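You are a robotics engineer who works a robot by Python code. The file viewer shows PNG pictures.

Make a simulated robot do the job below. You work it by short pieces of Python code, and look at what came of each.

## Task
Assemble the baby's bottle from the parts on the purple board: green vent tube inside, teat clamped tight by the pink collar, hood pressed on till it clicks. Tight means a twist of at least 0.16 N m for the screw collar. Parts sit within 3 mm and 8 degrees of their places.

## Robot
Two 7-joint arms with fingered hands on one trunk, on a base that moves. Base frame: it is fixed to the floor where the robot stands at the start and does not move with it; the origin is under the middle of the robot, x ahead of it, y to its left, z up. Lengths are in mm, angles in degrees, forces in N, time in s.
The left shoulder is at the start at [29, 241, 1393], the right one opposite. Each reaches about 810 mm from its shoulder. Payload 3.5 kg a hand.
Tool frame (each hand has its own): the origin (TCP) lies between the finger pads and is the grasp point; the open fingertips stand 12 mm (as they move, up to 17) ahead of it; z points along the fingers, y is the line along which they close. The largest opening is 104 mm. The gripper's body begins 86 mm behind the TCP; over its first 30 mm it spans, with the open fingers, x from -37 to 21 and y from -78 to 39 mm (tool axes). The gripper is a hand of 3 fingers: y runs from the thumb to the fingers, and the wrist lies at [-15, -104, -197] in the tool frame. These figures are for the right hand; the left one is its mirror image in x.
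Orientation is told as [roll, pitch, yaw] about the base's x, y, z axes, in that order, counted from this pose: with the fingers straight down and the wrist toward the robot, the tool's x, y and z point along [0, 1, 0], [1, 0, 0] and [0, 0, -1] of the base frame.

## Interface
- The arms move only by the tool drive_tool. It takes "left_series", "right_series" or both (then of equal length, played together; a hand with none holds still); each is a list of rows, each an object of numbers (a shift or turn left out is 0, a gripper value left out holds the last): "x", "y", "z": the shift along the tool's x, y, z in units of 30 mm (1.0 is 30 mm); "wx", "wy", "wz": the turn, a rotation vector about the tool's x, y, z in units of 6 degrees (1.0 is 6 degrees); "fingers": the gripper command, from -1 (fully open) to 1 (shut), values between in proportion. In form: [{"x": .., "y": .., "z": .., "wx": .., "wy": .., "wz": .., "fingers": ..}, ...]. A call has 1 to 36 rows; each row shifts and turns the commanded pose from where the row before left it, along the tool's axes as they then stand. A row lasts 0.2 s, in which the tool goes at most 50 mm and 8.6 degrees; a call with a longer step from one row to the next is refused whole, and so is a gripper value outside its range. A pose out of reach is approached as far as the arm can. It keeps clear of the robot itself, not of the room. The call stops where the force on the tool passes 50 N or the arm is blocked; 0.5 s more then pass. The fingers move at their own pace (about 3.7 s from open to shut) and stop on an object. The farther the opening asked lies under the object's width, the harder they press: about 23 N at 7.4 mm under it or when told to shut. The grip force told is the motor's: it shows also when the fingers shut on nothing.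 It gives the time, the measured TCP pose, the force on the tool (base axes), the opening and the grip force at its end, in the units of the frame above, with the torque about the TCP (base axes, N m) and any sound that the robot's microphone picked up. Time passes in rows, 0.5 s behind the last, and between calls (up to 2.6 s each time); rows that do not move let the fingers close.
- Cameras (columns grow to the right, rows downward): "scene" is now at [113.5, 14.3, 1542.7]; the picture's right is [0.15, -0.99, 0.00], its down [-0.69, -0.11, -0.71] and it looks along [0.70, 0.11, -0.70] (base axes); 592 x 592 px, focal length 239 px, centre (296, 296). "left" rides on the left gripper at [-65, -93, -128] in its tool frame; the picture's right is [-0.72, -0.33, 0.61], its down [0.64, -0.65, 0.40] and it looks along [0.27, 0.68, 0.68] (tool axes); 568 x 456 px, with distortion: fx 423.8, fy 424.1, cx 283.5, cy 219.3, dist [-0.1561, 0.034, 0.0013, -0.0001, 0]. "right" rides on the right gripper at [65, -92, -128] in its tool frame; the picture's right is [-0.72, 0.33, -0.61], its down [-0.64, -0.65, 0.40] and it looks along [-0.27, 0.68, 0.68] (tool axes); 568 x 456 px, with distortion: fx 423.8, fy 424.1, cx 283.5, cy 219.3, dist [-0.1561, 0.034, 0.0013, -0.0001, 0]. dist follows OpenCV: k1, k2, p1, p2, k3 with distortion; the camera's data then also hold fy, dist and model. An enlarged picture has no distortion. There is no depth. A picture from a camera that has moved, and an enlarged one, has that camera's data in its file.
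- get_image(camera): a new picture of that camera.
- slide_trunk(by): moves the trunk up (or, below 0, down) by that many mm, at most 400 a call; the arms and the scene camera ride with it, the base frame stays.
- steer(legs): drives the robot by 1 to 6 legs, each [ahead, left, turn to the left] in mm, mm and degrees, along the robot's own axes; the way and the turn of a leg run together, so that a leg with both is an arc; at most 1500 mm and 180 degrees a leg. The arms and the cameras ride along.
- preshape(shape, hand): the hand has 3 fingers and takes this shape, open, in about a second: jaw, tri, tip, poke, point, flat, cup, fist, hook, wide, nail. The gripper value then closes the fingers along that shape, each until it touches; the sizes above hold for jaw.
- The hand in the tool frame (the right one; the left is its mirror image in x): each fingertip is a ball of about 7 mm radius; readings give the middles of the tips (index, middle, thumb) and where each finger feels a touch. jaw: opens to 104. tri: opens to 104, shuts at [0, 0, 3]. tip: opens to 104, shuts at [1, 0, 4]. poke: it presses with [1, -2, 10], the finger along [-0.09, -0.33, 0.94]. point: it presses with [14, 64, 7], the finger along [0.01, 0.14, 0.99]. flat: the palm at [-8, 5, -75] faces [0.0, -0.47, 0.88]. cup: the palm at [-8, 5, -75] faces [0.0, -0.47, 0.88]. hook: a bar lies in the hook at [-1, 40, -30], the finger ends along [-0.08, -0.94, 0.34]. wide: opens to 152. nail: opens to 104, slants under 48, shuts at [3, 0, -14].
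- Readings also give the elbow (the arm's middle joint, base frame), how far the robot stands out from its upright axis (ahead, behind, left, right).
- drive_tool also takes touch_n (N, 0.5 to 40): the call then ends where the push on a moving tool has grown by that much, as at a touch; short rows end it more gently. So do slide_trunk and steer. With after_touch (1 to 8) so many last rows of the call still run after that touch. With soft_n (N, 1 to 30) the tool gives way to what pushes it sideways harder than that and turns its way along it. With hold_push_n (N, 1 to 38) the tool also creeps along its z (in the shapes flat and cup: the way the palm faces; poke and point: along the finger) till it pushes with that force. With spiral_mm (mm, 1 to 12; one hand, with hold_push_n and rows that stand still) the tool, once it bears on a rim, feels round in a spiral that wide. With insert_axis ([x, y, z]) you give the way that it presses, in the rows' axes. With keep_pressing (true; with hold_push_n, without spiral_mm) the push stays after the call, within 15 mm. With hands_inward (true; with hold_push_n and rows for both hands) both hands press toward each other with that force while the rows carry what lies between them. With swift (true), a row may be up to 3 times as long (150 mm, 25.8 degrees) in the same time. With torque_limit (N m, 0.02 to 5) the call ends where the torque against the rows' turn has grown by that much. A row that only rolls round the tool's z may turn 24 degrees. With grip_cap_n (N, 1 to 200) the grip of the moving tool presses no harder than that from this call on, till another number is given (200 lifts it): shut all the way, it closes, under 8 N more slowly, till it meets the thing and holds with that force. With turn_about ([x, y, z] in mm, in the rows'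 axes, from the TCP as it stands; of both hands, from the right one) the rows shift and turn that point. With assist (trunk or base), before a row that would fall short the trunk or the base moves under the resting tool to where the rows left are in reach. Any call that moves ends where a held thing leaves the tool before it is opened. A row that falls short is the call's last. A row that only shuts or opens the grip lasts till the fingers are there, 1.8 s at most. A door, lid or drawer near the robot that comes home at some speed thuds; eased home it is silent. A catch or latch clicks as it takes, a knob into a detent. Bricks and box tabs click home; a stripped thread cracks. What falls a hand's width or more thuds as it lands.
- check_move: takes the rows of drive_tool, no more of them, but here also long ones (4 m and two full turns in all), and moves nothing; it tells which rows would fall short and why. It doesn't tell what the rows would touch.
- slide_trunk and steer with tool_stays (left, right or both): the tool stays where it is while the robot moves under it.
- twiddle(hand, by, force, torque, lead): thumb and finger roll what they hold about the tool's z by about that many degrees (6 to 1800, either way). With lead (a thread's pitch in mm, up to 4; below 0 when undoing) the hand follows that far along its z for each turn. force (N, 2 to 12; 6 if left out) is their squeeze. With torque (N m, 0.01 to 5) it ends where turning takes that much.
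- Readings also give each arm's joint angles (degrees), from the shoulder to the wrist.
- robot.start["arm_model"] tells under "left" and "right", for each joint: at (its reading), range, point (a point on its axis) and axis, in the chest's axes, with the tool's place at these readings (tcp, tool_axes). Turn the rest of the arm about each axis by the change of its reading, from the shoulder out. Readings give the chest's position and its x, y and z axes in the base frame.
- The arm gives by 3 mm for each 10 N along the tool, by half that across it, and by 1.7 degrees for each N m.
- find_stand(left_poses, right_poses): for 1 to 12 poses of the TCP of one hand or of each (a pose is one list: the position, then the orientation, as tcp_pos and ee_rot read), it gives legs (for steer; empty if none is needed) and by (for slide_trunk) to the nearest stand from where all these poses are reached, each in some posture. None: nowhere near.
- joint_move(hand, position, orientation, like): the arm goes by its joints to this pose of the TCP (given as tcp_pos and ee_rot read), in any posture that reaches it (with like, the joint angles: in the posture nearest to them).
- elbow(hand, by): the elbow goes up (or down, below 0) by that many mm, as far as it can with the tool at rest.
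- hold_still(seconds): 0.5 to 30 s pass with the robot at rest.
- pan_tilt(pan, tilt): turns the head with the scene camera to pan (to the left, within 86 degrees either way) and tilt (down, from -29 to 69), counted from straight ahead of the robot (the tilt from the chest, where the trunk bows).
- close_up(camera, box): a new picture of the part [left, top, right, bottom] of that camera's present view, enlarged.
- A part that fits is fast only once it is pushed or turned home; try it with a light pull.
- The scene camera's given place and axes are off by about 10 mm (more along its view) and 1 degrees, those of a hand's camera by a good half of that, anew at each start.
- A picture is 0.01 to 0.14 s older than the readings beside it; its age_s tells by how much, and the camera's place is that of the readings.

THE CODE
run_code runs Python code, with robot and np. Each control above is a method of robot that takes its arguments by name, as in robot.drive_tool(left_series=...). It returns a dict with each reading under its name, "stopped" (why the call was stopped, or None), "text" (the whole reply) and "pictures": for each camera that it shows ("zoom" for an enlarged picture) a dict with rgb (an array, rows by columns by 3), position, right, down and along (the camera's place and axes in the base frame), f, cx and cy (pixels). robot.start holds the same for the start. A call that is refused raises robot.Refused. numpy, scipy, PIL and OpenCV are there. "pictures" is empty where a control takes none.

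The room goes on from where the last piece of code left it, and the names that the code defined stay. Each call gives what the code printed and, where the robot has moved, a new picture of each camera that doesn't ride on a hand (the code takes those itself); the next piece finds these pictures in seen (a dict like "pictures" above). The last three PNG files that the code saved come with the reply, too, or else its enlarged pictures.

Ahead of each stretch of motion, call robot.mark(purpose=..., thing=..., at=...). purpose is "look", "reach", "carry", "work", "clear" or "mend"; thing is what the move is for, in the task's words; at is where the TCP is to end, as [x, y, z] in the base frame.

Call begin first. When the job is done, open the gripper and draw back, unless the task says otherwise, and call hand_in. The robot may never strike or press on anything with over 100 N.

Request:
begin()

```text
The code runs in /workdir/runs/start0.
clock: 0.0
left_tcp_pos: [414.0, 307.3, 1210.6]
left_ee_rot: [0.0, 0.1, 0.1]
left_wrist_force: [-0.9, -0.4, -0.4]
left_ft_torque: [0.02, -0.01, -0.01]
left_finger_gap: 103.9
left_gripper_force: 0.1
left_shape: jaw
left_fingertips: [[-6.0, 57.8, 2.4], [10.8, 59.5, 4.0], [0.0, -59.4, 1.6]]
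left_joint angles: [28.4, 43.7, -4.1, 131.4, 44.3, -107.7, 31.3]
left_elbow: [156.1, 447.5, 1210.3]
right_tcp_pos: [425.4, -151.3, 1153.5]
right_ee_rot: [-0.1, 0.0, 0.0]
right_wrist_force: [-0.2, -0.4, 0.0]
right_ft_torque: [-0.01, 0.01, -0.03]
right_finger_gap: 103.7
right_gripper_force: 0.1
right_shape: jaw
right_fingertips: [[5.6, 57.3, 2.8], [-10.9, 59.1, 3.1], [0.1, -59.5, 2.0]]
right_joint angles: [25.1, 3.6, -18.4, 128.5, -1.0, -114.7, 18.3]
right_elbow: [176.1, -251.3, 1129.1]
trunk travel left (down, up): [-488.0, 266.0]
robot x, y, heading: [0.9, -1.8, -0.1]
stands out: [502.0, 240.0, 523.0, 311.0]
chest position: [9.6, 0.9, 1394.3]
chest axes: [[0.9997, 0.0, -0.0261], [0.0, 1.0, 0.0], [0.0261, 0.0, 0.9997]]
head pan, tilt: [8.9, 44.5]
at 0 s; pictures: scene
```

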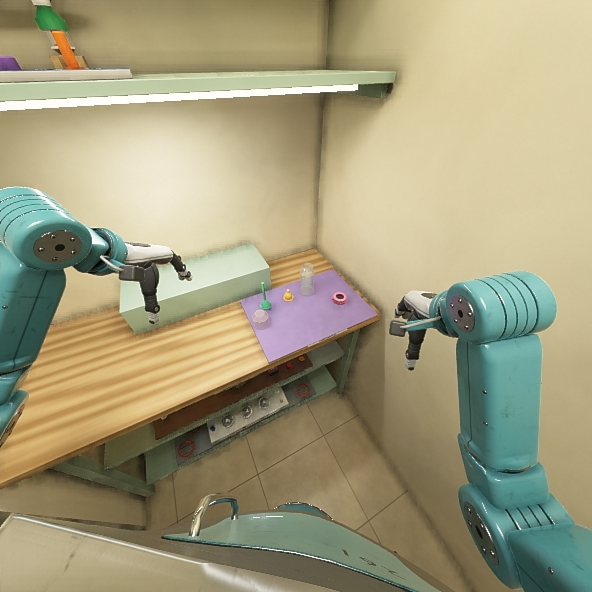

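```python
from PIL import Image
import json
print(robot.start.keys())
print(robot.start['text'])
print(json.dumps(robot.start['arm_model'],default=str))
p=robot.start['pictures']['scene']
print({k:v for k,v in p.items() if k!='rgb'})
r=robot.close_up(camera='scene',box=[235,240,385,390])
z=r['pictures']['zoom']; print({k:v for k,v in z.items() if k!='rgb'}, z['rgb'].shape)
Image.fromarray(z['rgb']).save('z0.png')
r=robot.close_up(camera='scene',box=[245,250,355,340])
z1=r['pictures']['zoom']; print({k:v for k,v in z1.items() if k!='rgb'}, z1['rgb'].shape)
Image.fromarray(z1['rgb']).save('z1.png')
```

```text
dict_keys(['stopped', 'text', 'clock', 'left_tcp_pos', 'left_ee_rot', 'left_wrist_force', 'left_ft_torque', 'left_finger_gap', 'left_gripper_force', 'left_shape', 'left_fingertips', 'left_joint angles', 'left_elbow', 'right_tcp_pos', 'right_ee_rot', 'right_wrist_force', 'right_ft_torque', 'right_finger_gap', 'right_gripper_force', 'right_shape', 'right_fingertips', 'right_joint angles', 'right_elbow', 'trunk travel left (down, up)', 'robot x, y, heading', 'stands out', 'chest position', 'chest axes', 'head pan, tilt', 'pictures', 'arm_model'])
clock: 0.0
left_tcp_pos: [414.0, 307.3, 1210.6]
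left_ee_rot: [0.0, 0.1, 0.1]
left_wrist_force: [-0.9, -0.4, -0.4]
left_ft_torque: [0.02, -0.01, -0.01]
left_finger_gap: 103.9
left_gripper_force: 0.1
left_shape: jaw
left_fingertips: [[-6.0, 57.8, 2.4], [10.8, 59.5, 4.0], [0.0, -59.4, 1.6]]
left_joint angles: [28.4, 43.7, -4.1, 131.4, 44.3, -107.7, 31.3]
left_elbow: [156.1, 447.5, 1210.3]
right_tcp_pos: [425.4, -151.3, 1153.5]
right_ee_rot: [-0.1, 0.0, 0.0]
right_wrist_force: [-0.2, -0.4, 0.0]
right_ft_torque: [-0.01, 0.01, -0.03]
right_finger_gap: 103.7
right_gripper_force: 0.1
right_shape: jaw
right_fingertips: [[5.6, 57.3, 2.8], [-10.9, 59.1, 3.1], [0.1, -59.5, 2.0]]
right_joint angles: [25.1, 3.6, -18.4, 128.5, -1.0, -114.7, 18.3]
right_elbow: [176.1, -251.3, 1129.1]
trunk travel left (down, up): [-488.0, 266.0]
robot x, y, heading: [0.9, -1.8, -0.1]
stands out: [502.0, 240.0, 523.0, 311.0]
chest position: [9.6, 0.9, 1394.3]
chest axes: [[0.9997, 0.0, -0.0261], [0.0, 1.0, 0.0], [0.0261, 0.0, 0.9997]]
head pan, tilt: [8.9, 44.5]
{"left": {"at": [28.44, 43.66, -4.14, 131.39, 44.29, -107.67, 31.35], "range": [[-66.0, 170.0], [-23.0, 147.0], [-147.0, 147.0], [2.0, 144.0], [-164.0, 164.0], [-115.0, 115.0], [-172.0, 172.0]], "point": [[20.0, 173.5, 0.0], [20.0, 240.5, 0.0], [51.2, 303.0, -57.6], [149.8, 447.2, -179.5], [214.3, 417.0, -118.7], [299.1, 323.1, 22.2], [333.3, 323.1, -20.9]], "axis": [[0.0, -1.0, 0.0], [0.8793, 0.0, 0.4763], [-0.3446, -0.6903, 0.6362], [0.2644, -0.7216, -0.6398], [-0.4479, 0.4956, -0.7441], [-0.4071, -0.8541, -0.3238], [-0.6225, 0.0, 0.7826]], "slides": [false, false, false, false, false, false, false], "tcp": [408.6, 308.0, -172.3], "tool_axes": [[-0.0001, 1.0, 0.0], [0.9997, 0.0001, 0.0261], [0.0261, 0.0, -0.9997]]}, "right": {"at": [25.08, 3.56, -18.44, 128.54, -1.04, -114.73, 18.32], "range":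 [[-66.0, 170.0], [-23.0, 147.0], [-147.0, 147.0], [2.0, 144.0], [-164.0, 164.0], [-115.0, 115.0], [-172.0, 172.0]], "point": [[20.0, -173.5, 0.0], [20.0, -240.5, 0.0], [58.3, -246.1, -81.8], [172.5, -250.2, -261.6], [234.5, -220.5, -198.1], [313.1, -166.4, -34.5], [347.3, -166.4, -77.6]], "axis": [[0.0, -1.0, 0.0], [-0.9057, 0.0, -0.4239], [0.4231, -0.062, -0.904], [0.2615, -0.9468, 0.1874], [0.415, 0.2856, 0.8639], [0.2457, -0.9494, 0.1958], [0.6221, -0.0005, -0.783]], "slides": [false, false, false, false, false, false, false], "tcp": [422.6, -151.4, -229.0], "tool_axes": [[0.0005, 1.0, -0.0003], [0.9997, -0.0005, 0.0256], [0.0256, -0.0003, -0.9997]]}}
{'position': array([ 113.5,   14.3, 1542.7]), 'right': array([ 0.1545, -0.988 ,  0.    ]), 'down': array([-0.6923, -0.1083, -0.7134]), 'along': array([ 0.7048,  0.1102, -0.7008]), 'f': 239.0, 'cx': 296.0, 'cy': 296.0, 'age_s': 0.107}
{'position': array([ 113.5,   14.3, 1542.7]), 'right': array([ 0.1545, -0.988 ,  0.    ]), 'down': array([-0.6923, -0.1083, -0.7134]), 'along': array([ 0.7048,  0.1102, -0.7008]), 'f': 943.2, 'cx': 240.7, 'cy': 221.0, 'age_s': 0.107} (592, 592, 3)
{'position': array([ 113.5,   14.3, 1542.7]), 'right': array([ 0.1545, -0.988 ,  0.    ]), 'down': array([-0.6923, -0.1083, -0.7134]), 'along': array([ 0.7048,  0.1102, -0.7008]), 'f': 1286.2, 'cx': 274.5, 'cy': 301.4, 'age_s': 0.107} (592, 592, 3)
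at 0 s; pictures: z0.png, z1.png
```

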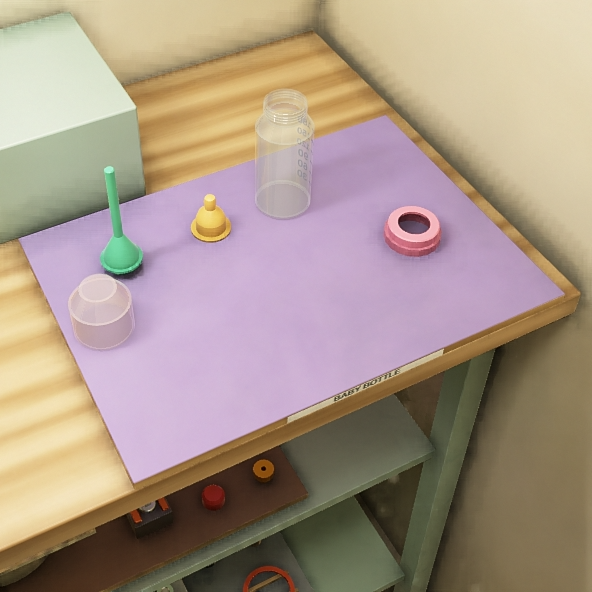

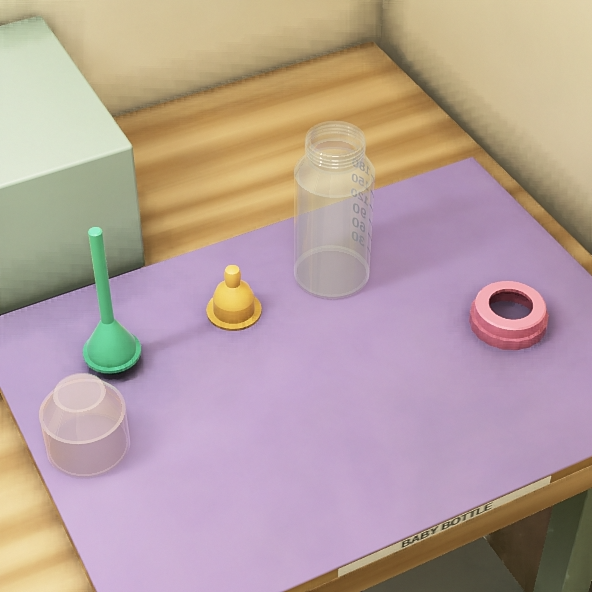

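```python
def cam(p): return {k:(np.round(v,4).tolist() if isinstance(v,np.ndarray) else v) for k,v in p.items() if k!='rgb'}
def zoom(c,box,name=None):
    z=robot.close_up(camera=c,box=[float(b) for b in box])['pictures']['zoom']
    if name: Image.fromarray(z['rgb']).save(name)
    return z
def pic(c,name=None):
    z=robot.get_image(camera=c)['pictures'][c]
    if name: Image.fromarray(z['rgb']).save(name)
    return z
S0={}
S0['vent']=zoom('scene',[240,277,295,332])
S0['bot']=zoom('scene',[275,255,330,310])
S0['col']=zoom('scene',[320,278,360,318])
Image.fromarray(np.hstack([S0[k]['rgb'] for k in S0])).save('a.png')
L0=pic('left','l.png');R0=pic('right','r.png')
print(cam(L0),cam(R0))
for k in S0: print(cam(S0[k]))
```

```text
{'position': [320.4, 243.7, 1338.2], 'right': [-0.3262, -0.7186, -0.6142], 'down': [-0.6526, 0.6413, -0.4036], 'along': [0.6839, 0.2691, -0.6782], 'f': 423.8, 'cx': 283.5, 'cy': 219.3, 'fy': 424.1, 'dist': [-0.1561, 0.034, 0.0013, -0.0001, 0.0], 'model': 'radial', 'age_s': 0.117} {'position': [334.5, -86.6, 1282.9], 'right': [0.3269, -0.7188, 0.6136], 'down': [-0.6522, -0.6415, -0.404], 'along': [0.6839, -0.2681, -0.6785], 'f': 423.8, 'cx': 283.5, 'cy': 219.3, 'fy': 424.1, 'dist': [-0.1561, 0.034, 0.0013, -0.0001, 0.0], 'model': 'radial', 'age_s': 0.118}
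{'position': [113.5, 14.3, 1542.7], 'right': [0.1545, -0.988, 0.0], 'down': [-0.6923, -0.1083, -0.7134], 'along': [0.7048, 0.1102, -0.7008], 'f': 2572.3, 'cx': 602.8, 'cy': 204.5, 'age_s': 0.107}
{'position': [113.5, 14.3, 1542.7], 'right': [0.1545, -0.988, 0.0], 'down': [-0.6923, -0.1083, -0.7134], 'along': [0.7048, 0.1102, -0.7008], 'f': 2572.3, 'cx': 226.0, 'cy': 441.3, 'age_s': 0.107}
{'position': [113.5, 14.3, 1542.7], 'right': [0.1545, -0.988, 0.0], 'down': [-0.6923, -0.1083, -0.7134], 'along': [0.7048, 0.1102, -0.7008], 'f': 3537.0, 'cx': -355.2, 'cy': 266.4, 'age_s': 0.107}
at 0 s; pictures: a.png, l.png, r.png
```

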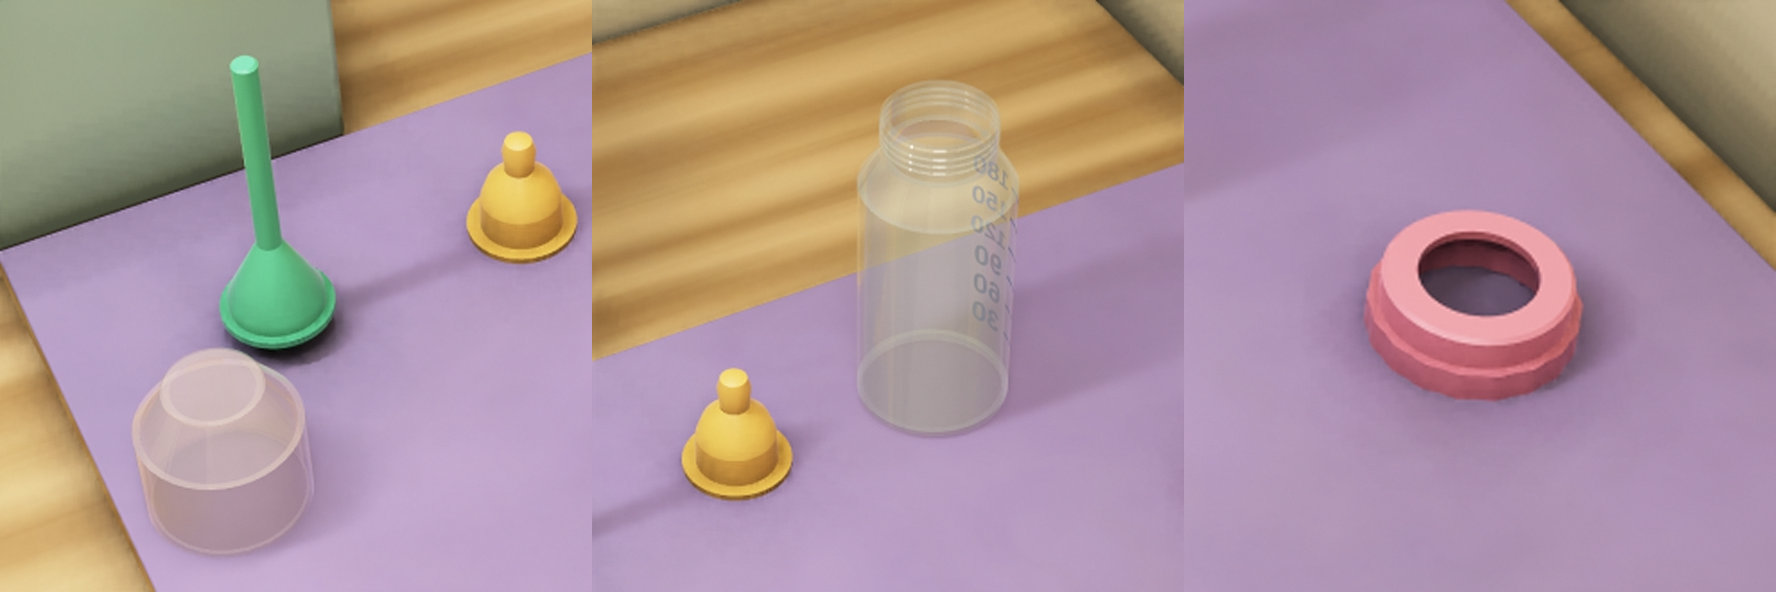

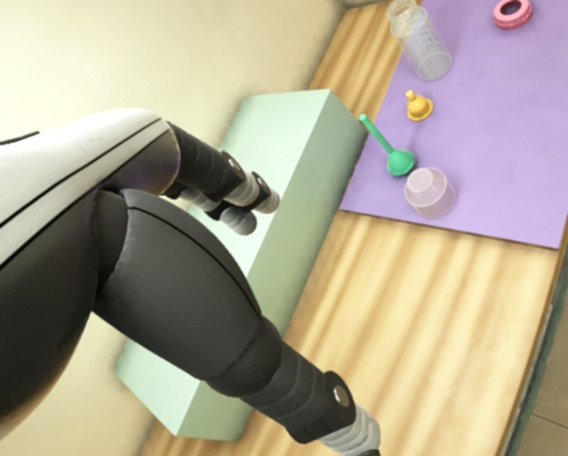

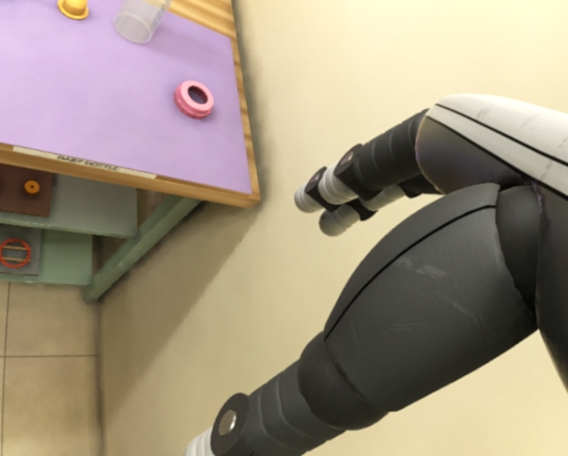

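```python
Lz=zoom('left',[340,60,500,230],'l.png')
Lz2=zoom('left',[370,0,550,130],'l2.png')
Rz=zoom('right',[40,0,280,220],'r.png')
print(cam(Lz),Lz['rgb'].shape,cam(Lz2),Lz2['rgb'].shape,cam(Rz),Rz['rgb'].shape)
```

```text
{'position': [320.4, 243.7, 1338.2], 'right': [-0.3262, -0.7186, -0.6142], 'down': [-0.6526, 0.6413, -0.4036], 'along': [0.6839, 0.2691, -0.6782], 'f': 1057.1, 'cx': -75.9, 'cy': 425.7, 'age_s': 0.117} (453, 568, 3) {'position': [320.4, 243.7, 1338.2], 'right': [-0.3262, -0.7186, -0.6142], 'down': [-0.6526, 0.6413, -0.4036], 'along': [0.6839, 0.2691, -0.6782], 'f': 1139.9, 'cx': -236.0, 'cy': 679.4, 'age_s': 0.117} (453, 568, 3) {'position': [334.5, -86.6, 1282.9], 'right': [0.3269, -0.7188, 0.6136], 'down': [-0.6522, -0.6415, -0.404], 'along': [0.6839, -0.2681, -0.6785], 'f': 787.0, 'cx': 537.7, 'cy': 451.8, 'age_s': 0.118} (453, 568, 3)
at 0 s; pictures: l.png, l2.png, r.png
```

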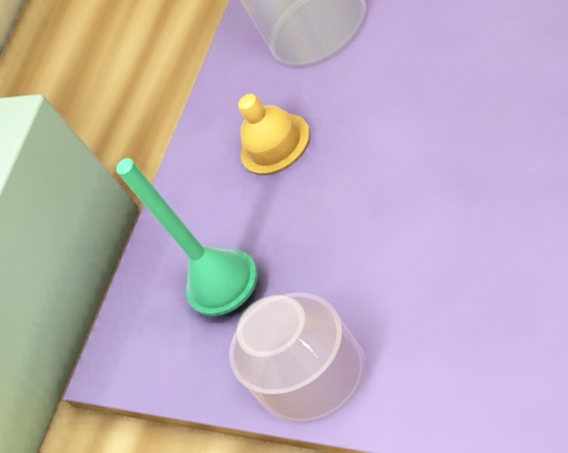

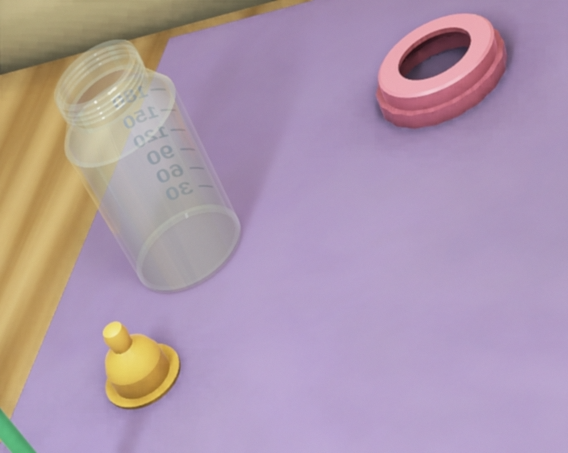

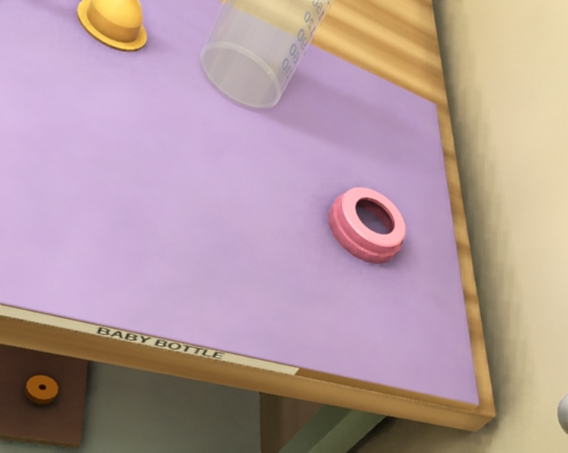

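```python
import cv2
np.set_printoptions(precision=1,suppress=True,linewidth=160)
def ray(p,u,v):
    if 'dist' in p:
        K=np.array([[p['f'],0,p['cx']],[0,p['fy'],p['cy']],[0,0,1]])
        x,y=cv2.undistortPoints(np.array([[[u,v]]],float),K,np.array(p['dist']))[0,0]
    else:
        x,y=(u-p['cx'])/p['f'],(v-p['cy'])/p['f']
    d=np.array(p['right'])*x+np.array(p['down'])*y+np.array(p['along'])
    return np.array(p['position'],float),d/np.linalg.norm(d)
def tri(*obs):
    A=np.zeros((3,3));b=np.zeros(3);rs=[ray(*o) for o in obs]
    for o,d in rs:
        M=np.eye(3)-np.outer(d,d);A+=M;b+=M@o
    X=np.linalg.solve(A,b)
    return X,np.array([np.linalg.norm(np.cross(X-o,d)) for o,d in rs])
def onz(p,u,v,z):
    o,d=ray(p,u,v);return o+d*(z-o[2])/d[2]
def proj(p,X):
    X=np.atleast_2d(X)-np.array(p['position'])
    c=np.stack([X@np.array(p['right']),X@np.array(p['down']),X@np.array(p['along'])],1)
    if 'dist' in p:
        K=np.array([[p['f'],0,p['cx']],[0,p['fy'],p['cy']],[0,0,1]])
        return cv2.projectPoints(c,np.zeros(3),np.zeros(3),K,np.array(p['dist']))[0][:,0]
    return c[:,:2]/c[:,2:]*p['f']+[p['cx'],p['cy']]
z0=z
print('vent tip',tri((S0['vent'],244,64),(Lz,125,166)))
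print('teat tip',tri((S0['vent'],519,139),(Lz,248,101)))
print('collar top',tri((S0['col'],1479-1184,274),(Lz2,435,54),(Rz,375,215)))
print('collar top LR',tri((Lz2,435,54),(Rz,375,215)))
print('bottle top',tri((S0['bot'],940-592,115),(Lz2,97,74)))
print('bottle base',tri((S0['bot'],932-592,387),(Lz2,189,250),(Rz,242,75)))
print('hood top',tri((S0['vent'],213,387),(Lz,271,326)))
print('board far right',tri((z0,386,115),(Lz2,170,38),(Rz,436,103)))
print('board near right',tri((z0,565,294),(Rz,478,405)))
print('board far left',tri((z0,19,240),(Lz,63,400)))
print('board near left',tri((z0,134,483),(L0,559,248)))
print('box top corner',tri((z0,137,108),(Lz,42,95)))
```

```text
vent tip (array([727.6, 230.8, 977.5]), array([1.1, 1.1]))
teat tip (array([800. , 153.4, 886.9]), array([1.9, 1.9]))
collar top (array([808. , -47.2, 876.5]), array([6.5, 6.3, 7.1]))
collar top LR (array([804.6, -43. , 879.9]), array([5.7, 5.7]))
bottle top (array([850.6,  85.1, 976.8]), array([2.8, 2.8]))
bottle base (array([833.2,  88.5, 865.6]), array([6.5, 6. , 7.3]))
hood top (array([652.2, 229.5, 901.6]), array([0.6, 0.6]))
board far right (array([1001. ,  -11.6,  859.7]), array([7. , 8.2, 8.3]))
board near right (array([ 643.2, -164.4,  973.5]), array([0.5, 0.5]))
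board far left (array([759.8, 350.2, 836.8]), array([0.2, 0.2]))
board near left (array([497.6, 163. , 845.6]), array([0.3, 0.3]))
box top corner (array([852.6, 236.6, 951.6]), array([0.9, 0.9]))
at 0 s; pictures: none, as the robot has not moved
```

```python
from scipy.spatial.transform import Rotation as Rot, Slerp
from scipy.optimize import least_squares
R0m=np.array([[0,1,0],[1,0,0],[0,0,-1]],float).T
def e2R(e): return Rot.from_euler('xyz',e,degrees=True).as_matrix()@R0m
def R2e(R): return Rot.from_matrix(R@R0m.T).as_euler('xyz',degrees=True)
sc0=robot.start['pictures']['scene']
for zz in (845,855):
    print('z',zz)
    for n,(u,v) in dict(fl=(19,240),fr=(386,115),nr=(565,294),nl=(134,483),tnr=(580,293),tfr=(315,32)).items(): print(n,onz(z0,u,v,zz))
    print('edge',onz(sc0,0,480,zz))
print('floor wall',onz(sc0,352,402,0),onz(sc0,470,580,0),'leg',onz(sc0,340,393,0),onz(sc0,152,495,0))
print('R cam: floor/wall',onz(R0,100,305,0),onz(R0,100,450,0),'leg',onz(R0,90,300,0))
AM=robot.start['arm_model']
def fk(h,q):
    m=AM[h];R=np.eye(3);t=np.zeros(3);pts=[]
    for i in range(7):
        p=np.array(m['point'][i]);a=np.array(m['axis'][i]);a=a/np.linalg.norm(a)
        pts.append(R@p+t)
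        Ri=Rot.from_rotvec(a*np.radians(q[i]-m['at'][i])).as_matrix()
        t=R@(p-Ri@p)+t;R=R@Ri
    return R@np.array(m['tcp'])+t,R@np.array(m['tool_axes']).T,np.array(pts)
for e in (2,10,20,30,45,60):
    q=list(AM['right']['at']);q[3]=e;P=fk('right',q)[2];print(e,np.linalg.norm(P[5]-P[1]))
zoom('scene',[150,380,450,592],'a.png')
print(robot.find_stand(left_poses=[[728,231,960,0,0,0],[652,230,880,0,0,0],[845,86,1030,0,0,-10]],right_poses=[[845,86,980,0,0,60],[845,86,980,0,0,-40],[810,-47,865,0,0,20]]))
```

```text
z 845
fl [752.  346.2 845. ]
fr [1020.   -19.2  845. ]
nr [ 763.5 -205.2  845. ]
nl [497.7 163.2 845. ]
tnr [ 767.1 -219.9  845. ]
tfr [1183.7   81.9  845. ]
edge [102.6 712.2 845. ]
z 855
fl [742.9 341.5 855. ]
fr [1007.1  -18.8  855. ]
nr [ 754.2 -202.1  855. ]
nl [492.2 161.1 855. ]
tnr [ 757.7 -216.5  855. ]
tfr [1168.4   81.   855. ]
edge [102.8 702.2 855. ]
floor wall [ 771.6 -242.5    0. ] [ 108.2 -720.7    0. ] leg [ 818.  -165.8    0. ] [155.5 747.4   0. ]
R cam: floor/wall [ 829.5 -184.9    0. ] [ 491.7 -415.4    0. ] leg [ 823.3 -152.1    0. ]
2 580.9704510956815
10 582.858942240469
20 581.2328029523502
30 575.1901246707708
45 557.9553454202073
60 531.1916397379272
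{'stopped': None, 'text': 'legs: [[375.0, 75.0, 0.0], [0.0, 0.0, 15.0]]\nby: 0.0', 'legs': [[375.0, 75.0, 0.0], [0.0, 0.0, 15.0]], 'by': 0.0, 'pictures': {}}
at 0 s; pictures: scene, a.png
```

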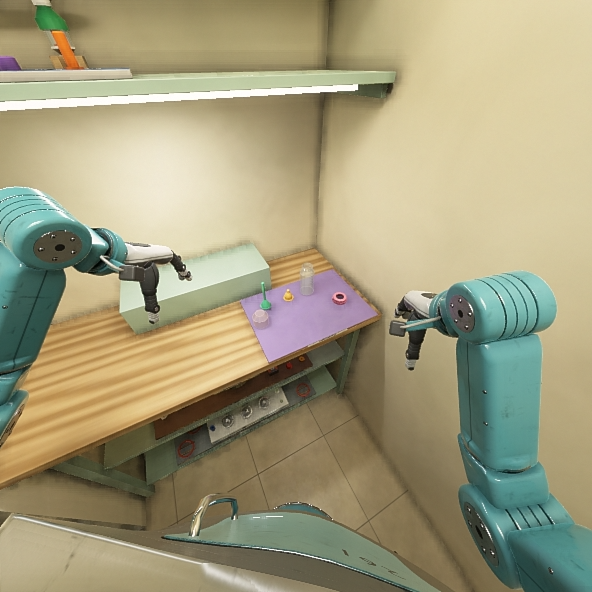

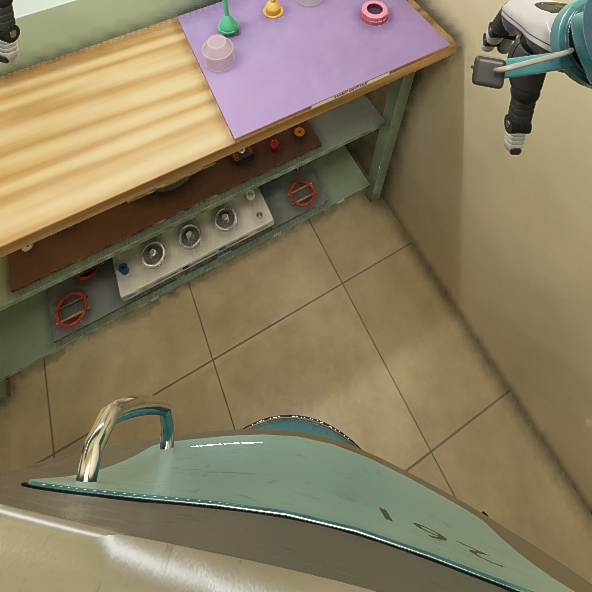

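```python
TH=np.radians(35.7);U=np.array([np.cos(TH),np.sin(TH),0]);V=np.array([-np.sin(TH),np.cos(TH),0]);Z=np.array([0,0,1.])
def uv(X): X=np.array(X,float);return np.array([X@U,X@V,X[2]])
def xy(u,v,z=0): return u*U+v*V+z*Z
def zoomat(c,X,half,name=None,p=None):
    p=p or pic(c);u,v=proj(p,X)[0];H,W=p['rgb'].shape[:2]
    hh=half*H/W
    u=min(max(u,half),W-half);v=min(max(v,hh),H-hh)
    return zoom(c,[u-half,v-hh,u+half,v+hh],name)
C=dict(vent=[728,231,915],teat=[797,153,868],bot=[845,86,915],col=[815,-50,865],hood=[652,230,875])
def survey(halves,name):
    p=pic('scene');out={'full':p}
    for k in C: out[k]=zoomat('scene',C[k],halves[k],p=p)
    out['board']=zoomat('scene',[755,70,850],halves['board'],p=p)
    ks=list(C)+['board']
    Image.fromarray(np.vstack([np.hstack([out[k]['rgb'] for k in ks[:3]]),np.hstack([out[k]['rgb'] for k in ks[3:]])])).save(name)
    return out
SA=survey(dict(vent=22,teat=14,bot=22,col=14,hood=16,board=80),'a.png')
robot.mark(purpose='reach',thing='parts on the purple board',at=[425,-151,1053])
r=robot.slide_trunk(by=-100);print(r['text'])
SB=survey(dict(vent=22,teat=14,bot=22,col=14,hood=16,board=85),'b.png')
LB=pic('left');RB=pic('right')
Image.fromarray(np.hstack([LB['rgb'],RB['rgb']])).save('c.png')
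```

```text
clock: 1.8
left_tcp_pos: [412.9, 307.5, 1112.8]
left_ee_rot: [0.0, 0.0, 0.1]
left_wrist_force: [-0.7, 0.0, 1.3]
left_ft_torque: [-0.02, 0.0, -0.01]
left_finger_gap: 103.9
left_gripper_force: 0.0
left_shape: jaw
left_fingertips: [[-6.0, 57.8, 2.4], [10.8, 59.5, 4.0], [0.0, -59.4, 1.6]]
left_joint angles: [29.4, 51.6, -6.2, 134.7, 49.6, -103.1, 38.0]
left_elbow: [155.2, 474.3, 1134.7]
right_tcp_pos: [425.9, -151.3, 1053.3]
right_ee_rot: [-0.1, 0.0, 0.0]
right_wrist_force: [-0.1, -0.2, -1.0]
right_ft_torque: [-0.04, -0.03, 0.01]
right_finger_gap: 104.1
right_gripper_force: 0.1
right_shape: jaw
right_fingertips: [[5.6, 57.3, 2.8], [-10.9, 59.1, 3.1], [0.1, -59.5, 2.0]]
right_joint angles: [22.8, -7.1, -12.9, 131.9, -11.7, -115.1, 5.3]
right_elbow: [166.4, -197.9, 1021.7]
trunk travel left (down, up): [-388.0, 366.0]
robot x, y, heading: [0.9, -1.8, -0.1]
stands out: [502.0, 240.0, 552.0, 299.0]
chest position: [23.1, -0.4, 1295.0]
chest axes: [[0.9977, 0.0, -0.0672], [0.0, 1.0, 0.0001], [0.0672, -0.0001, 0.9977]]
head pan, tilt: [8.9, 44.5]
at 2 s; pictures: scene, a.png, b.png, c.png
```

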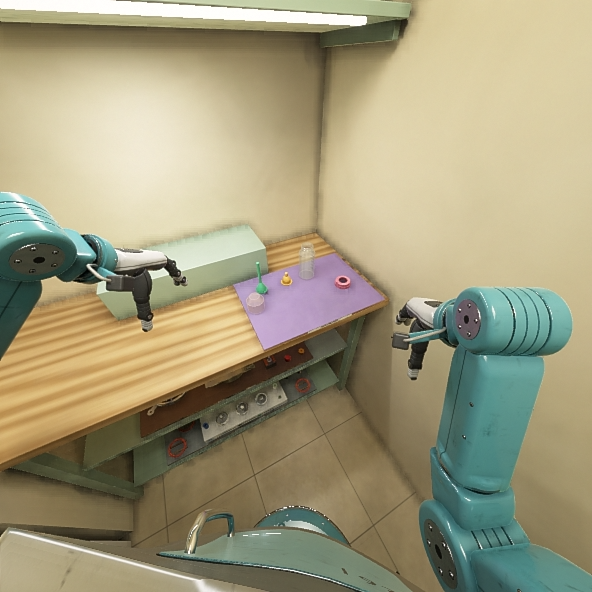

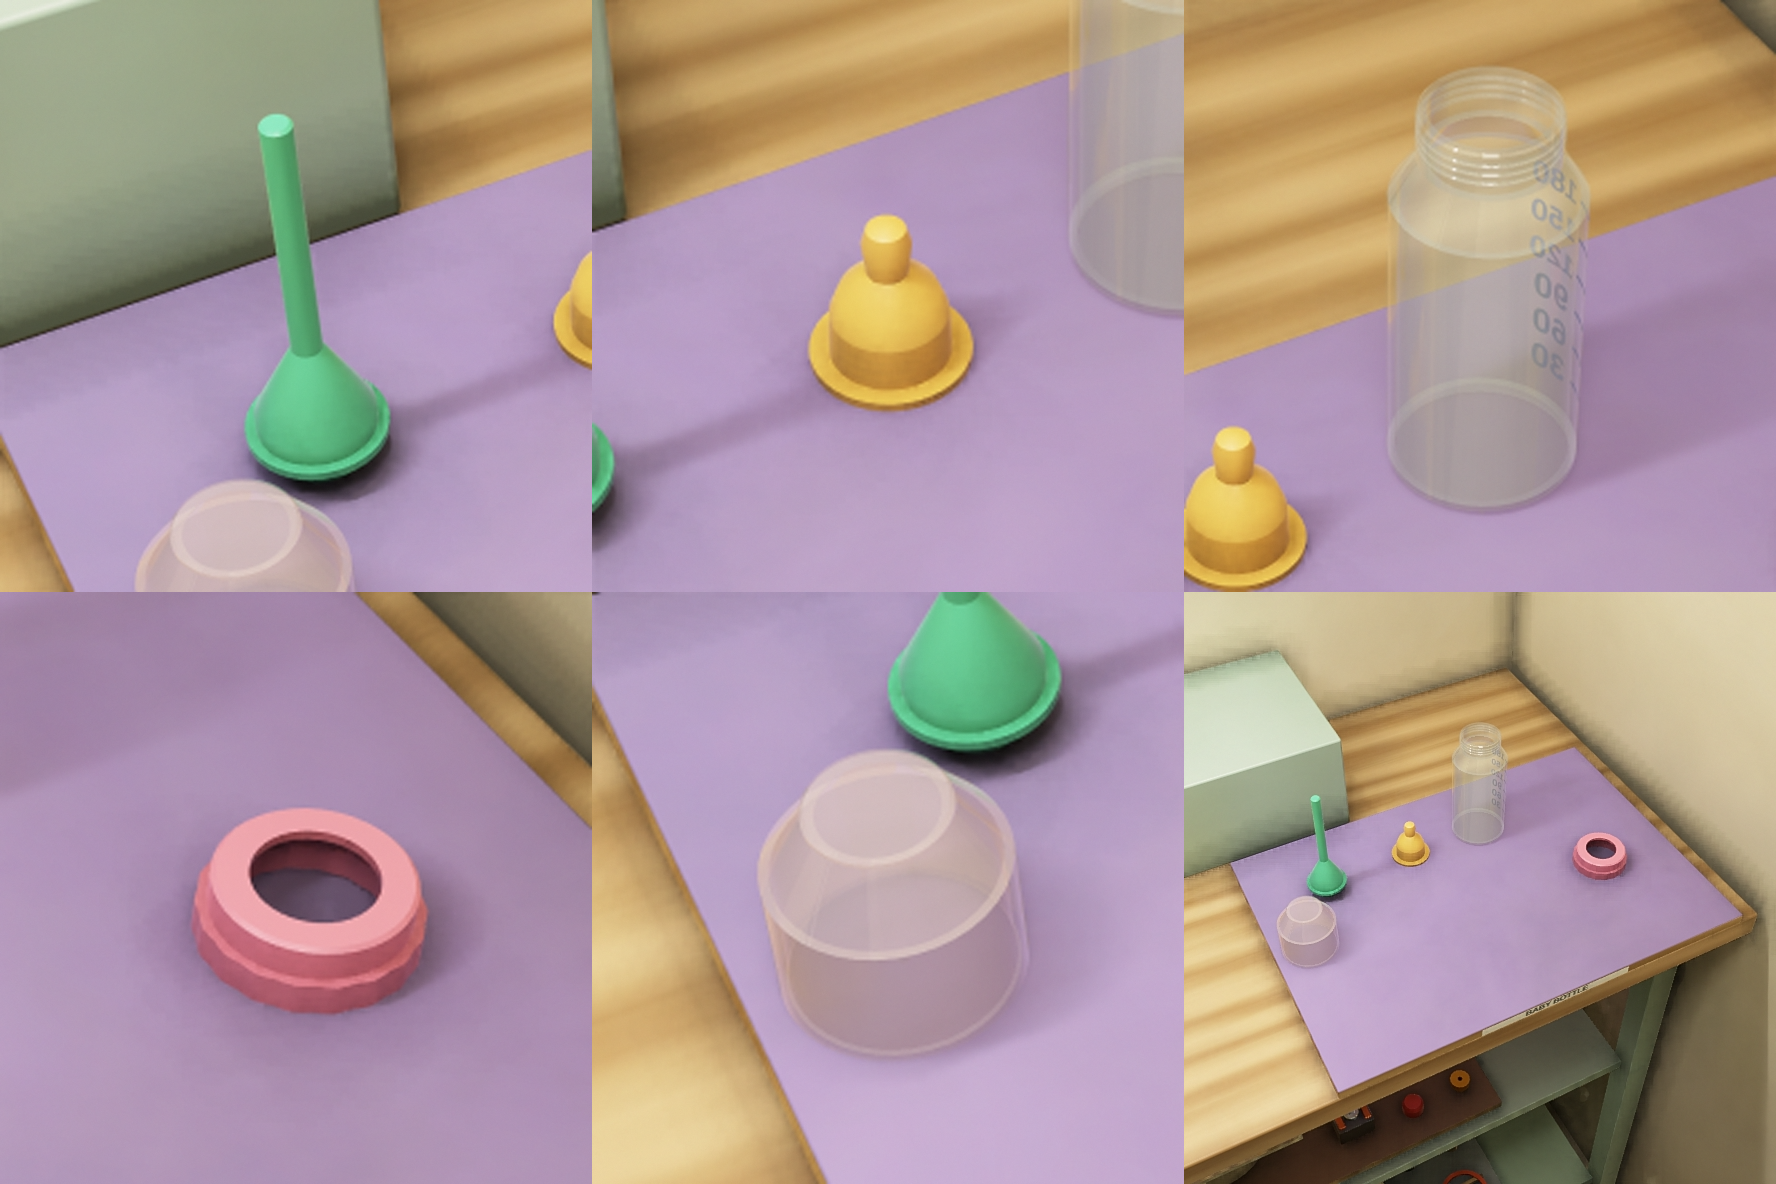

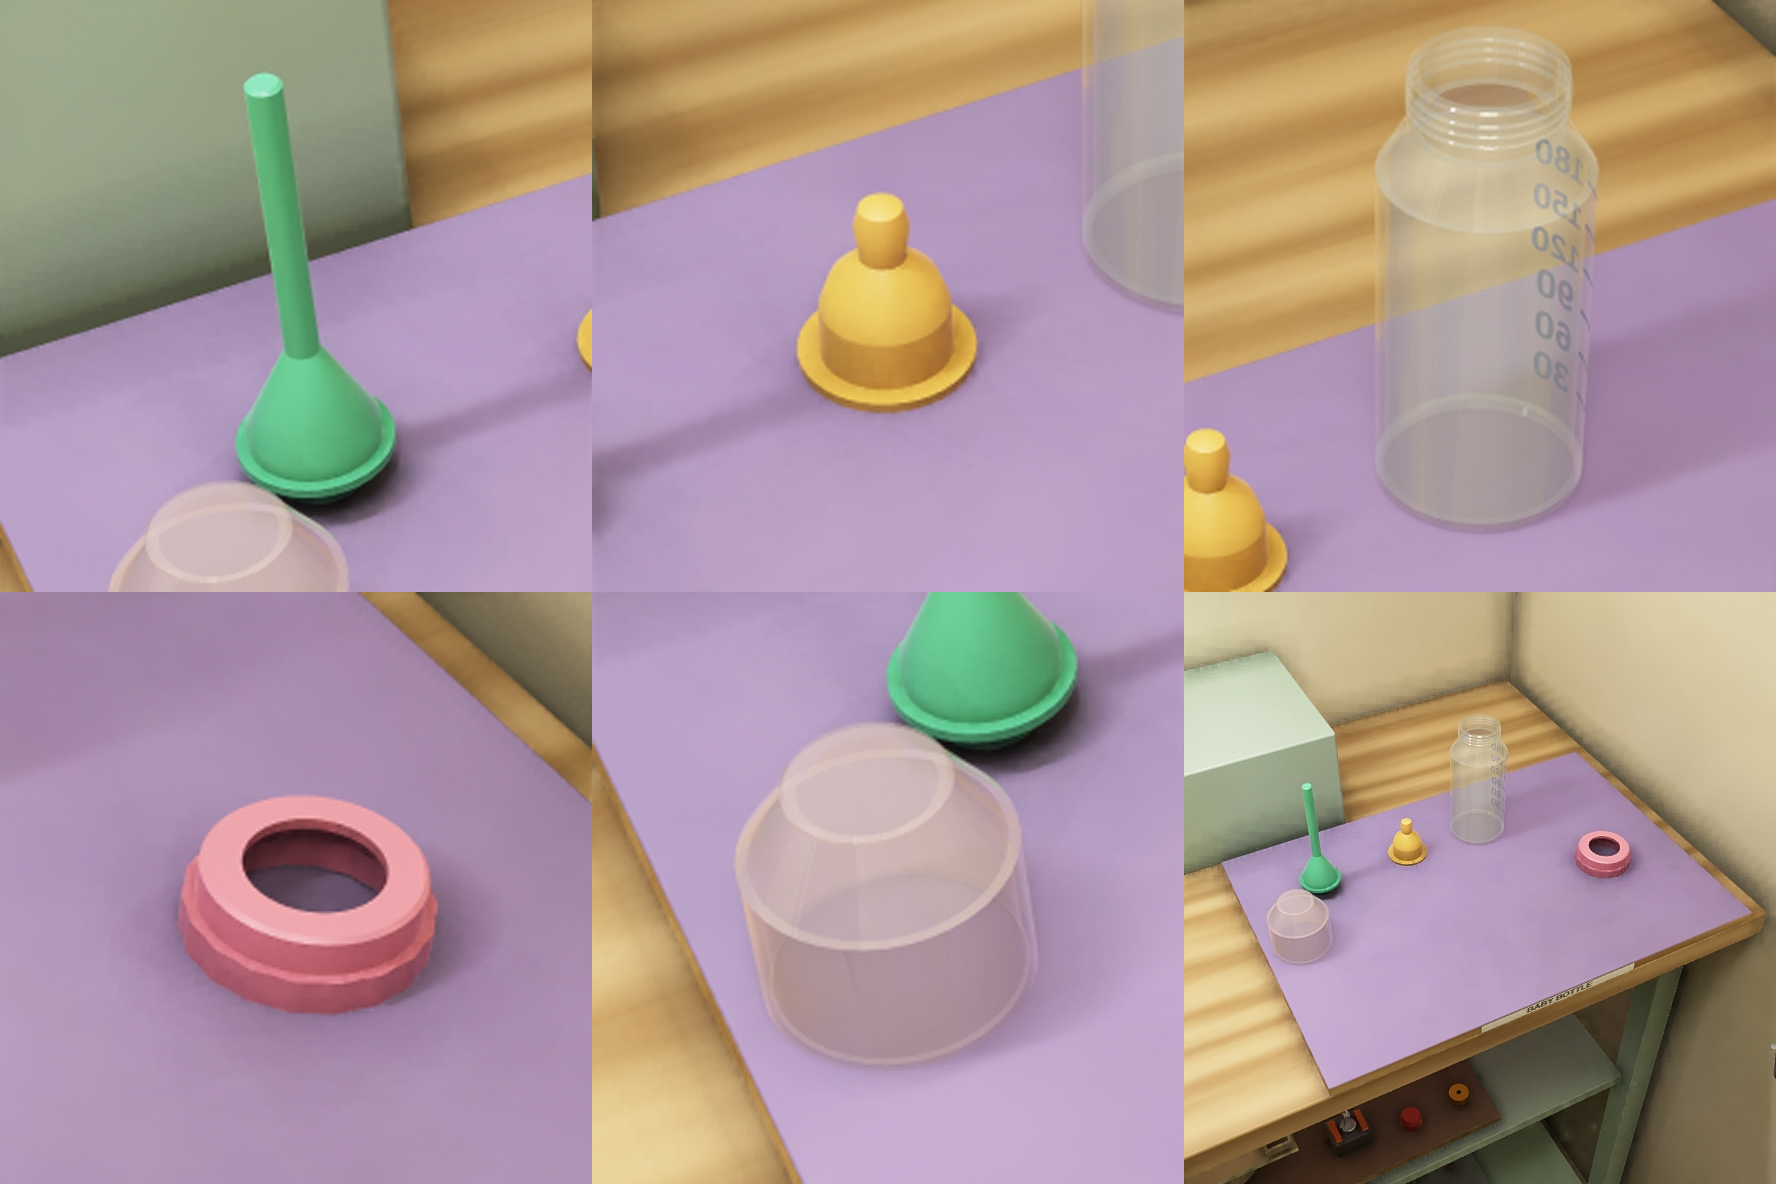

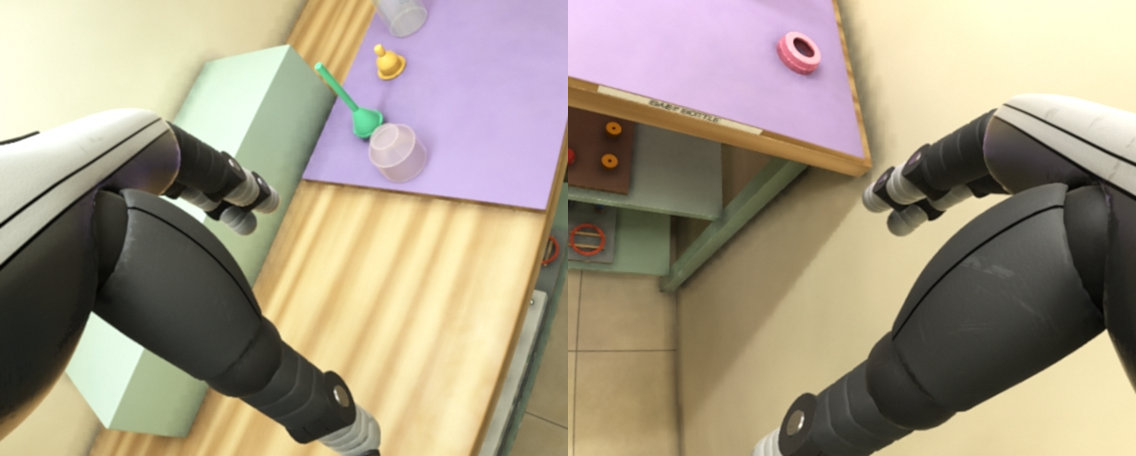

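```python
last=r
LBz={k:zoomat('left',C[k],60,p=LB) for k in ('vent','teat','hood')}
RBz={'col':zoomat('right',C['col'],60,p=RB)}
stA=robot.start;stB=r
def chest(r): return np.array(r['chest position'],float),np.array(r['chest axes'],float).T
def fkw(h,q,ch):
    p,R,P=fk(h,q);return ch[1]@p+ch[0],ch[1]@R,P@ch[1].T+ch[0]
def ik(h,p,R,ch,q0,w=0.02):
    rg=np.array(AM[h]['range']);q0=np.clip(np.array(q0,float),rg[:,0]+.5,rg[:,1]-.5)
    def f(q):
        a,B,_=fkw(h,q,ch)
        return np.r_[a-p,Rot.from_matrix(B@R.T).as_rotvec()*200,w*(q-q0)]
    s=least_squares(f,q0,bounds=(rg[:,0],rg[:,1]));return s.x,np.linalg.norm(s.fun[:6])
def Rz_(a): return Rot.from_euler('z',a,degrees=True).as_matrix()
def standch(u,v,hd):
    c=chest(stB);return xy(u,v)+Rz_(hd)@c[0],Rz_(hd)@c[1]
def sim(h,poses,ch,q=None,n=5):
    q=np.array(last[h+'_joint angles']) if q is None else q
    p0,Ra,_=fkw(h,q,ch)
    for nm,p,e in poses:
        p=np.array(p,float);R=e2R(e) if np.shape(e)==(3,) else e
        sl=Slerp([0,1],Rot.from_matrix([Ra,R]))
        for t in np.linspace(0,1,n+1)[1:]: q,err=ik(h,p0+(p-p0)*t,sl(t).as_matrix(),ch,q)
        P=fkw(h,q,ch)[2];print(h,nm,'err %.1f'%err,q.round(),'elb',uv(P[3]).round(),'wr',uv(P[5]).round())
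        p0,Ra=p,R
    return q
ch=standch(275,-170,24)
B=np.array([845,86,0.])
sim('left',[('vent',[728,231,945],[0,0,0]),('hand',xy(680,-170,1050),[-90,0,24]),('teat',[798,153,865],[0,0,-10]),('teatB',B+[0,0,1000],[0,0,-15]),
  ('hold',B+[0,0,920],[-65,0,45]),('hold',B+[0,0,920],[-65,0,30]),('hood',[652,230,875],[0,0,0]),('hoodB',B+[0,0,1050],[0,0,-15])],ch)
sim('right',[('hand',xy(665,-255,1050),[90,0,24]),('ventB',B+[0,0,1110],[0,0,24]),('ventB2',B+[0,0,990],[0,0,24]),('col',[815,-50,865],[0,0,24])]+[('turn%d'%a,B+[0,0,980],[0,0,a]) for a in (60,90,110,60,20,-20,-50,-70)],ch)
```

```text
left vent err 0.0 [ 36.  16. -50. 107.  17. -82.  32.] elb [ 547.   80. 1052.] wr [ 650. -164. 1142.]
left hand err 0.0 [ -7.  17.  -4. 115.  93. -43.  18.] elb [ 358.  145. 1004.] wr [ 618.   44. 1035.]
left teat err 0.0 [ 36.  -4. -49.  74.  12. -63.  16.] elb [ 528.  -19. 1049.] wr [ 675. -256. 1062.]
left teatB err 0.0 [ 51. -17. -47.  69.  16. -76.  15.] elb [ 562.  -93. 1117.] wr [ 682. -333. 1197.]
left hold err 0.0 [  9. -23. -22.  74. -10. -19.  65.] elb [ 390.  -79. 1024.] wr [ 603. -257.  990.]
left hold err 0.0 [ 24.  -5. -41.  71.  20. -20.  63.] elb [ 477.  -11. 1020.] wr [ 651. -229.  990.]
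left hood err 0.0 [ 26.  27. -59. 115.   9. -73.  42.] elb [ 507.  146. 1041.] wr [ 588. -121. 1072.]
left hoodB err 0.0 [ 62. -12. -55.  72.  29. -79.  23.] elb [ 598.  -82. 1157.] wr [ 682. -333. 1247.]
right hand err 0.0 [ -5. -23.   9. 114.  65. -71.  11.] elb [ 274. -300. 1013.] wr [ 523. -427. 1035.]
right ventB err 0.0 [  46.   10.  -22.  114.   12. -115.   27.] elb [ 476. -500. 1090.] wr [ 631. -417. 1307.]
right ventB2 err 0.0 [ 30.  13. -25. 111.   7. -95.  28.] elb [ 409. -502. 1040.] wr [ 631. -417. 1187.]
right col err 0.0 [  1.  29. -14. 115.  13. -69.  25.] elb [ 254. -556. 1026.] wr [ 527. -510. 1062.]
right turn60 err 0.0 [ 34.  25. -26. 104.  40. -81.  -2.] elb [ 404. -559. 1064.] wr [ 647. -480. 1177.]
right turn90 err 0.0 [ 41.  26. -27.  91.  62. -83. -36.] elb [ 428. -570. 1088.] wr [ 688. -517. 1177.]
right turn110 err 0.0 [ 47.  24. -30.  80.  71. -90. -57.] elb [ 454. -564. 1107.] wr [ 723. -528. 1177.]
right turn60 err 0.0 [ 33.  23. -24. 104.  38. -83.  -4.] elb [ 404. -552. 1060.] wr [ 647. -480. 1177.]
right turn20 err 0.0 [ 30.  13. -26. 110.   4. -95.  32.] elb [ 406. -498. 1037.] wr [ 632. -410. 1177.]
right turn-20 err 0.0 [  33.   -0.  -29.   99.  -23. -111.   60.] elb [ 437. -435. 1043.] wr [ 665. -345. 1177.]
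right turn-50 err 0.0 [  36.  -17.  -16.   84.  -47. -115.   74.] elb [ 460. -358. 1066.] wr [ 714. -320. 1177.]
right turn-70 err 13.7 [  41.  -23.   -6.   73.  -56. -115.   89.] elb [ 477. -335. 1089.] wr [ 745. -323. 1170.]
at 2 s; pictures: 034_zoom.png, 035_zoom.png, 036_zoom.png
```

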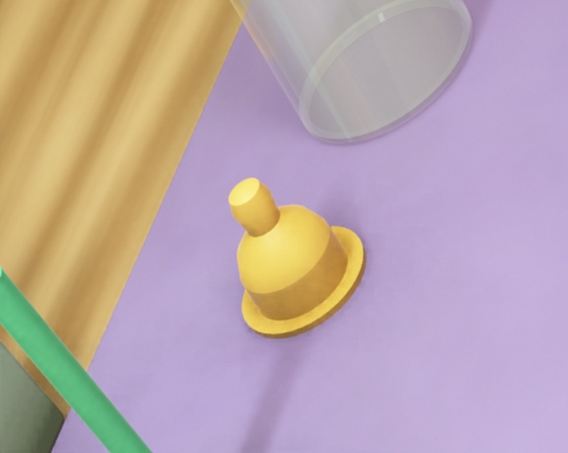

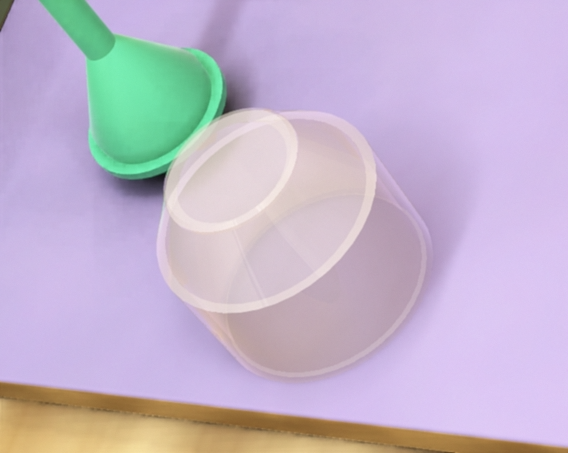

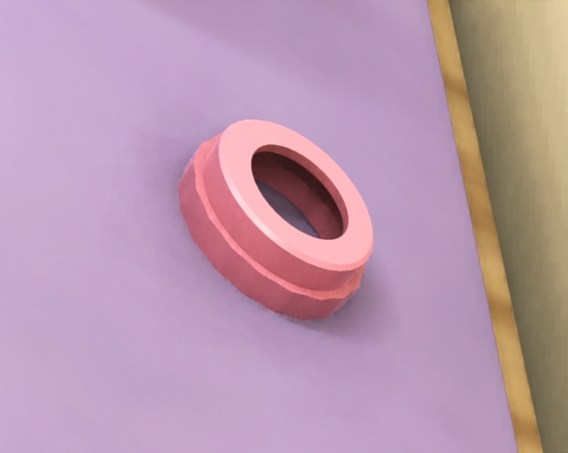

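```python
ch=standch(285,-120,19)
print(uv(fkw('left',last['left_joint angles'],ch)[2][1]),uv(fkw('right',last['right_joint angles'],ch)[2][1]))
print(uv(fkw('left',last['left_joint angles'],ch)[0]),uv(fkw('right',last['right_joint angles'],ch)[0]))
sim('left',[('vent',[728,231,945],[0,0,0]),('hand',xy(720,-170,1050),[-90,0,19]),('teat',[798,153,865],[0,0,-10]),('teatB',B+[0,0,1000],[0,0,-15]),
  ('hold',B+[0,0,920],[-65,0,45]),('hold',B+[0,0,920],[-65,0,30]),('hood',[652,230,875],[0,0,0]),('hoodB',B+[0,0,1050],[0,0,-15])],ch)
sim('right',[('hand',xy(695,-255,1050),[90,0,19]),('ventB',B+[0,0,1110],[0,0,24]),('ventB2',B+[0,0,990],[0,0,24]),('col',[815,-50,865],[0,0,10])]+[('turn%d'%a,B+[0,0,980],[0,0,a]) for a in (60,90,110,60,20,-20,-50,-70)],ch)
print(xy(285,-120))
```

```text
[ 395.2   97.6 1293.7] [ 257.  -363.1 1293.6]
[ 768.1   55.8 1113. ] [ 648.1 -387.9 1055.3]
left vent err 0.0 [ 36.  13. -52. 106.  12. -85.  38.] elb [ 577.   90. 1051.] wr [ 650. -164. 1142.]
left hand err 0.0 [  0.  16.  -6. 109.  92. -44.  18.] elb [ 427.  170. 1001.] wr [ 677.   49. 1035.]
left teat err 0.0 [ 37.  -6. -49.  71.   8. -62.  22.] elb [ 550.   -6. 1055.] wr [ 675. -256. 1062.]
left teatB err 0.0 [ 54. -19. -46.  62.  13. -74.  19.] elb [ 577.  -82. 1131.] wr [ 682. -333. 1197.]
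left hold err 0.0 [ 13. -23. -26.  69. -37. -19.  97.] elb [ 424.  -46. 1029.] wr [ 603. -257.  990.]
left hold err 0.0 [ 28.  -5. -47.  68.  -4. -18.  93.] elb [ 514.   13. 1028.] wr [ 651. -229.  990.]
left hood err 0.0 [ 38.  27. -75. 114.   9. -76.  60.] elb [ 586.  159. 1067.] wr [ 588. -121. 1072.]
left hoodB err 0.0 [ 70. -12. -64.  65.  35. -74.  33.] elb [ 629.  -64. 1189.] wr [ 682. -333. 1247.]
right hand err 0.0 [  2. -23.  13. 109.  65. -72.  11.] elb [ 305. -261. 1013.] wr [ 538. -414. 1035.]
right ventB err 0.0 [  46.    8.  -17.  111.   13. -112.   18.] elb [ 460. -459. 1090.] wr [ 631. -417. 1307.]
right ventB2 err 0.0 [ 31.  11. -20. 107.   9. -92.  18.] elb [ 396. -452. 1040.] wr [ 631. -417. 1187.]
right col err 0.0 [  4.  20.  -8. 110.   6. -73.  24.] elb [ 258. -466. 1009.] wr [ 532. -484. 1062.]
right turn60 err 0.0 [ 35.  21. -21.  98.  41. -83. -13.] elb [ 393. -505. 1063.] wr [ 647. -480. 1177.]
right turn90 err 0.0 [ 43.  21. -23.  83.  61. -88. -46.] elb [ 422. -516. 1090.] wr [ 688. -517. 1177.]
right turn110 err 0.0 [ 51.  19. -26.  70.  69. -95. -67.] elb [ 450. -513. 1115.] wr [ 723. -528. 1177.]
right turn60 err 0.0 [ 34.  19. -19.  98.  40. -84. -15.] elb [ 394. -498. 1059.] wr [ 647. -480. 1177.]
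right turn20 err 0.0 [ 30.  10. -21. 106.   5. -92.  22.] elb [ 393. -446. 1036.] wr [ 632. -410. 1177.]
right turn-20 err 0.0 [  32.   -2.  -24.   98.  -24. -105.   52.] elb [ 424. -389. 1042.] wr [ 665. -345. 1177.]
right turn-50 err 0.0 [  39.  -11.  -21.   83.  -38. -115.   74.] elb [ 458. -354. 1067.] wr [ 714. -320. 1177.]
right turn-70 err 0.0 [  44.  -22.   -6.   70.  -54. -115.   86.] elb [ 482. -310. 1098.] wr [ 750. -319. 1177.]
[301.5  68.9   0. ]
at 2 s; pictures: none, as the robot has not moved
```

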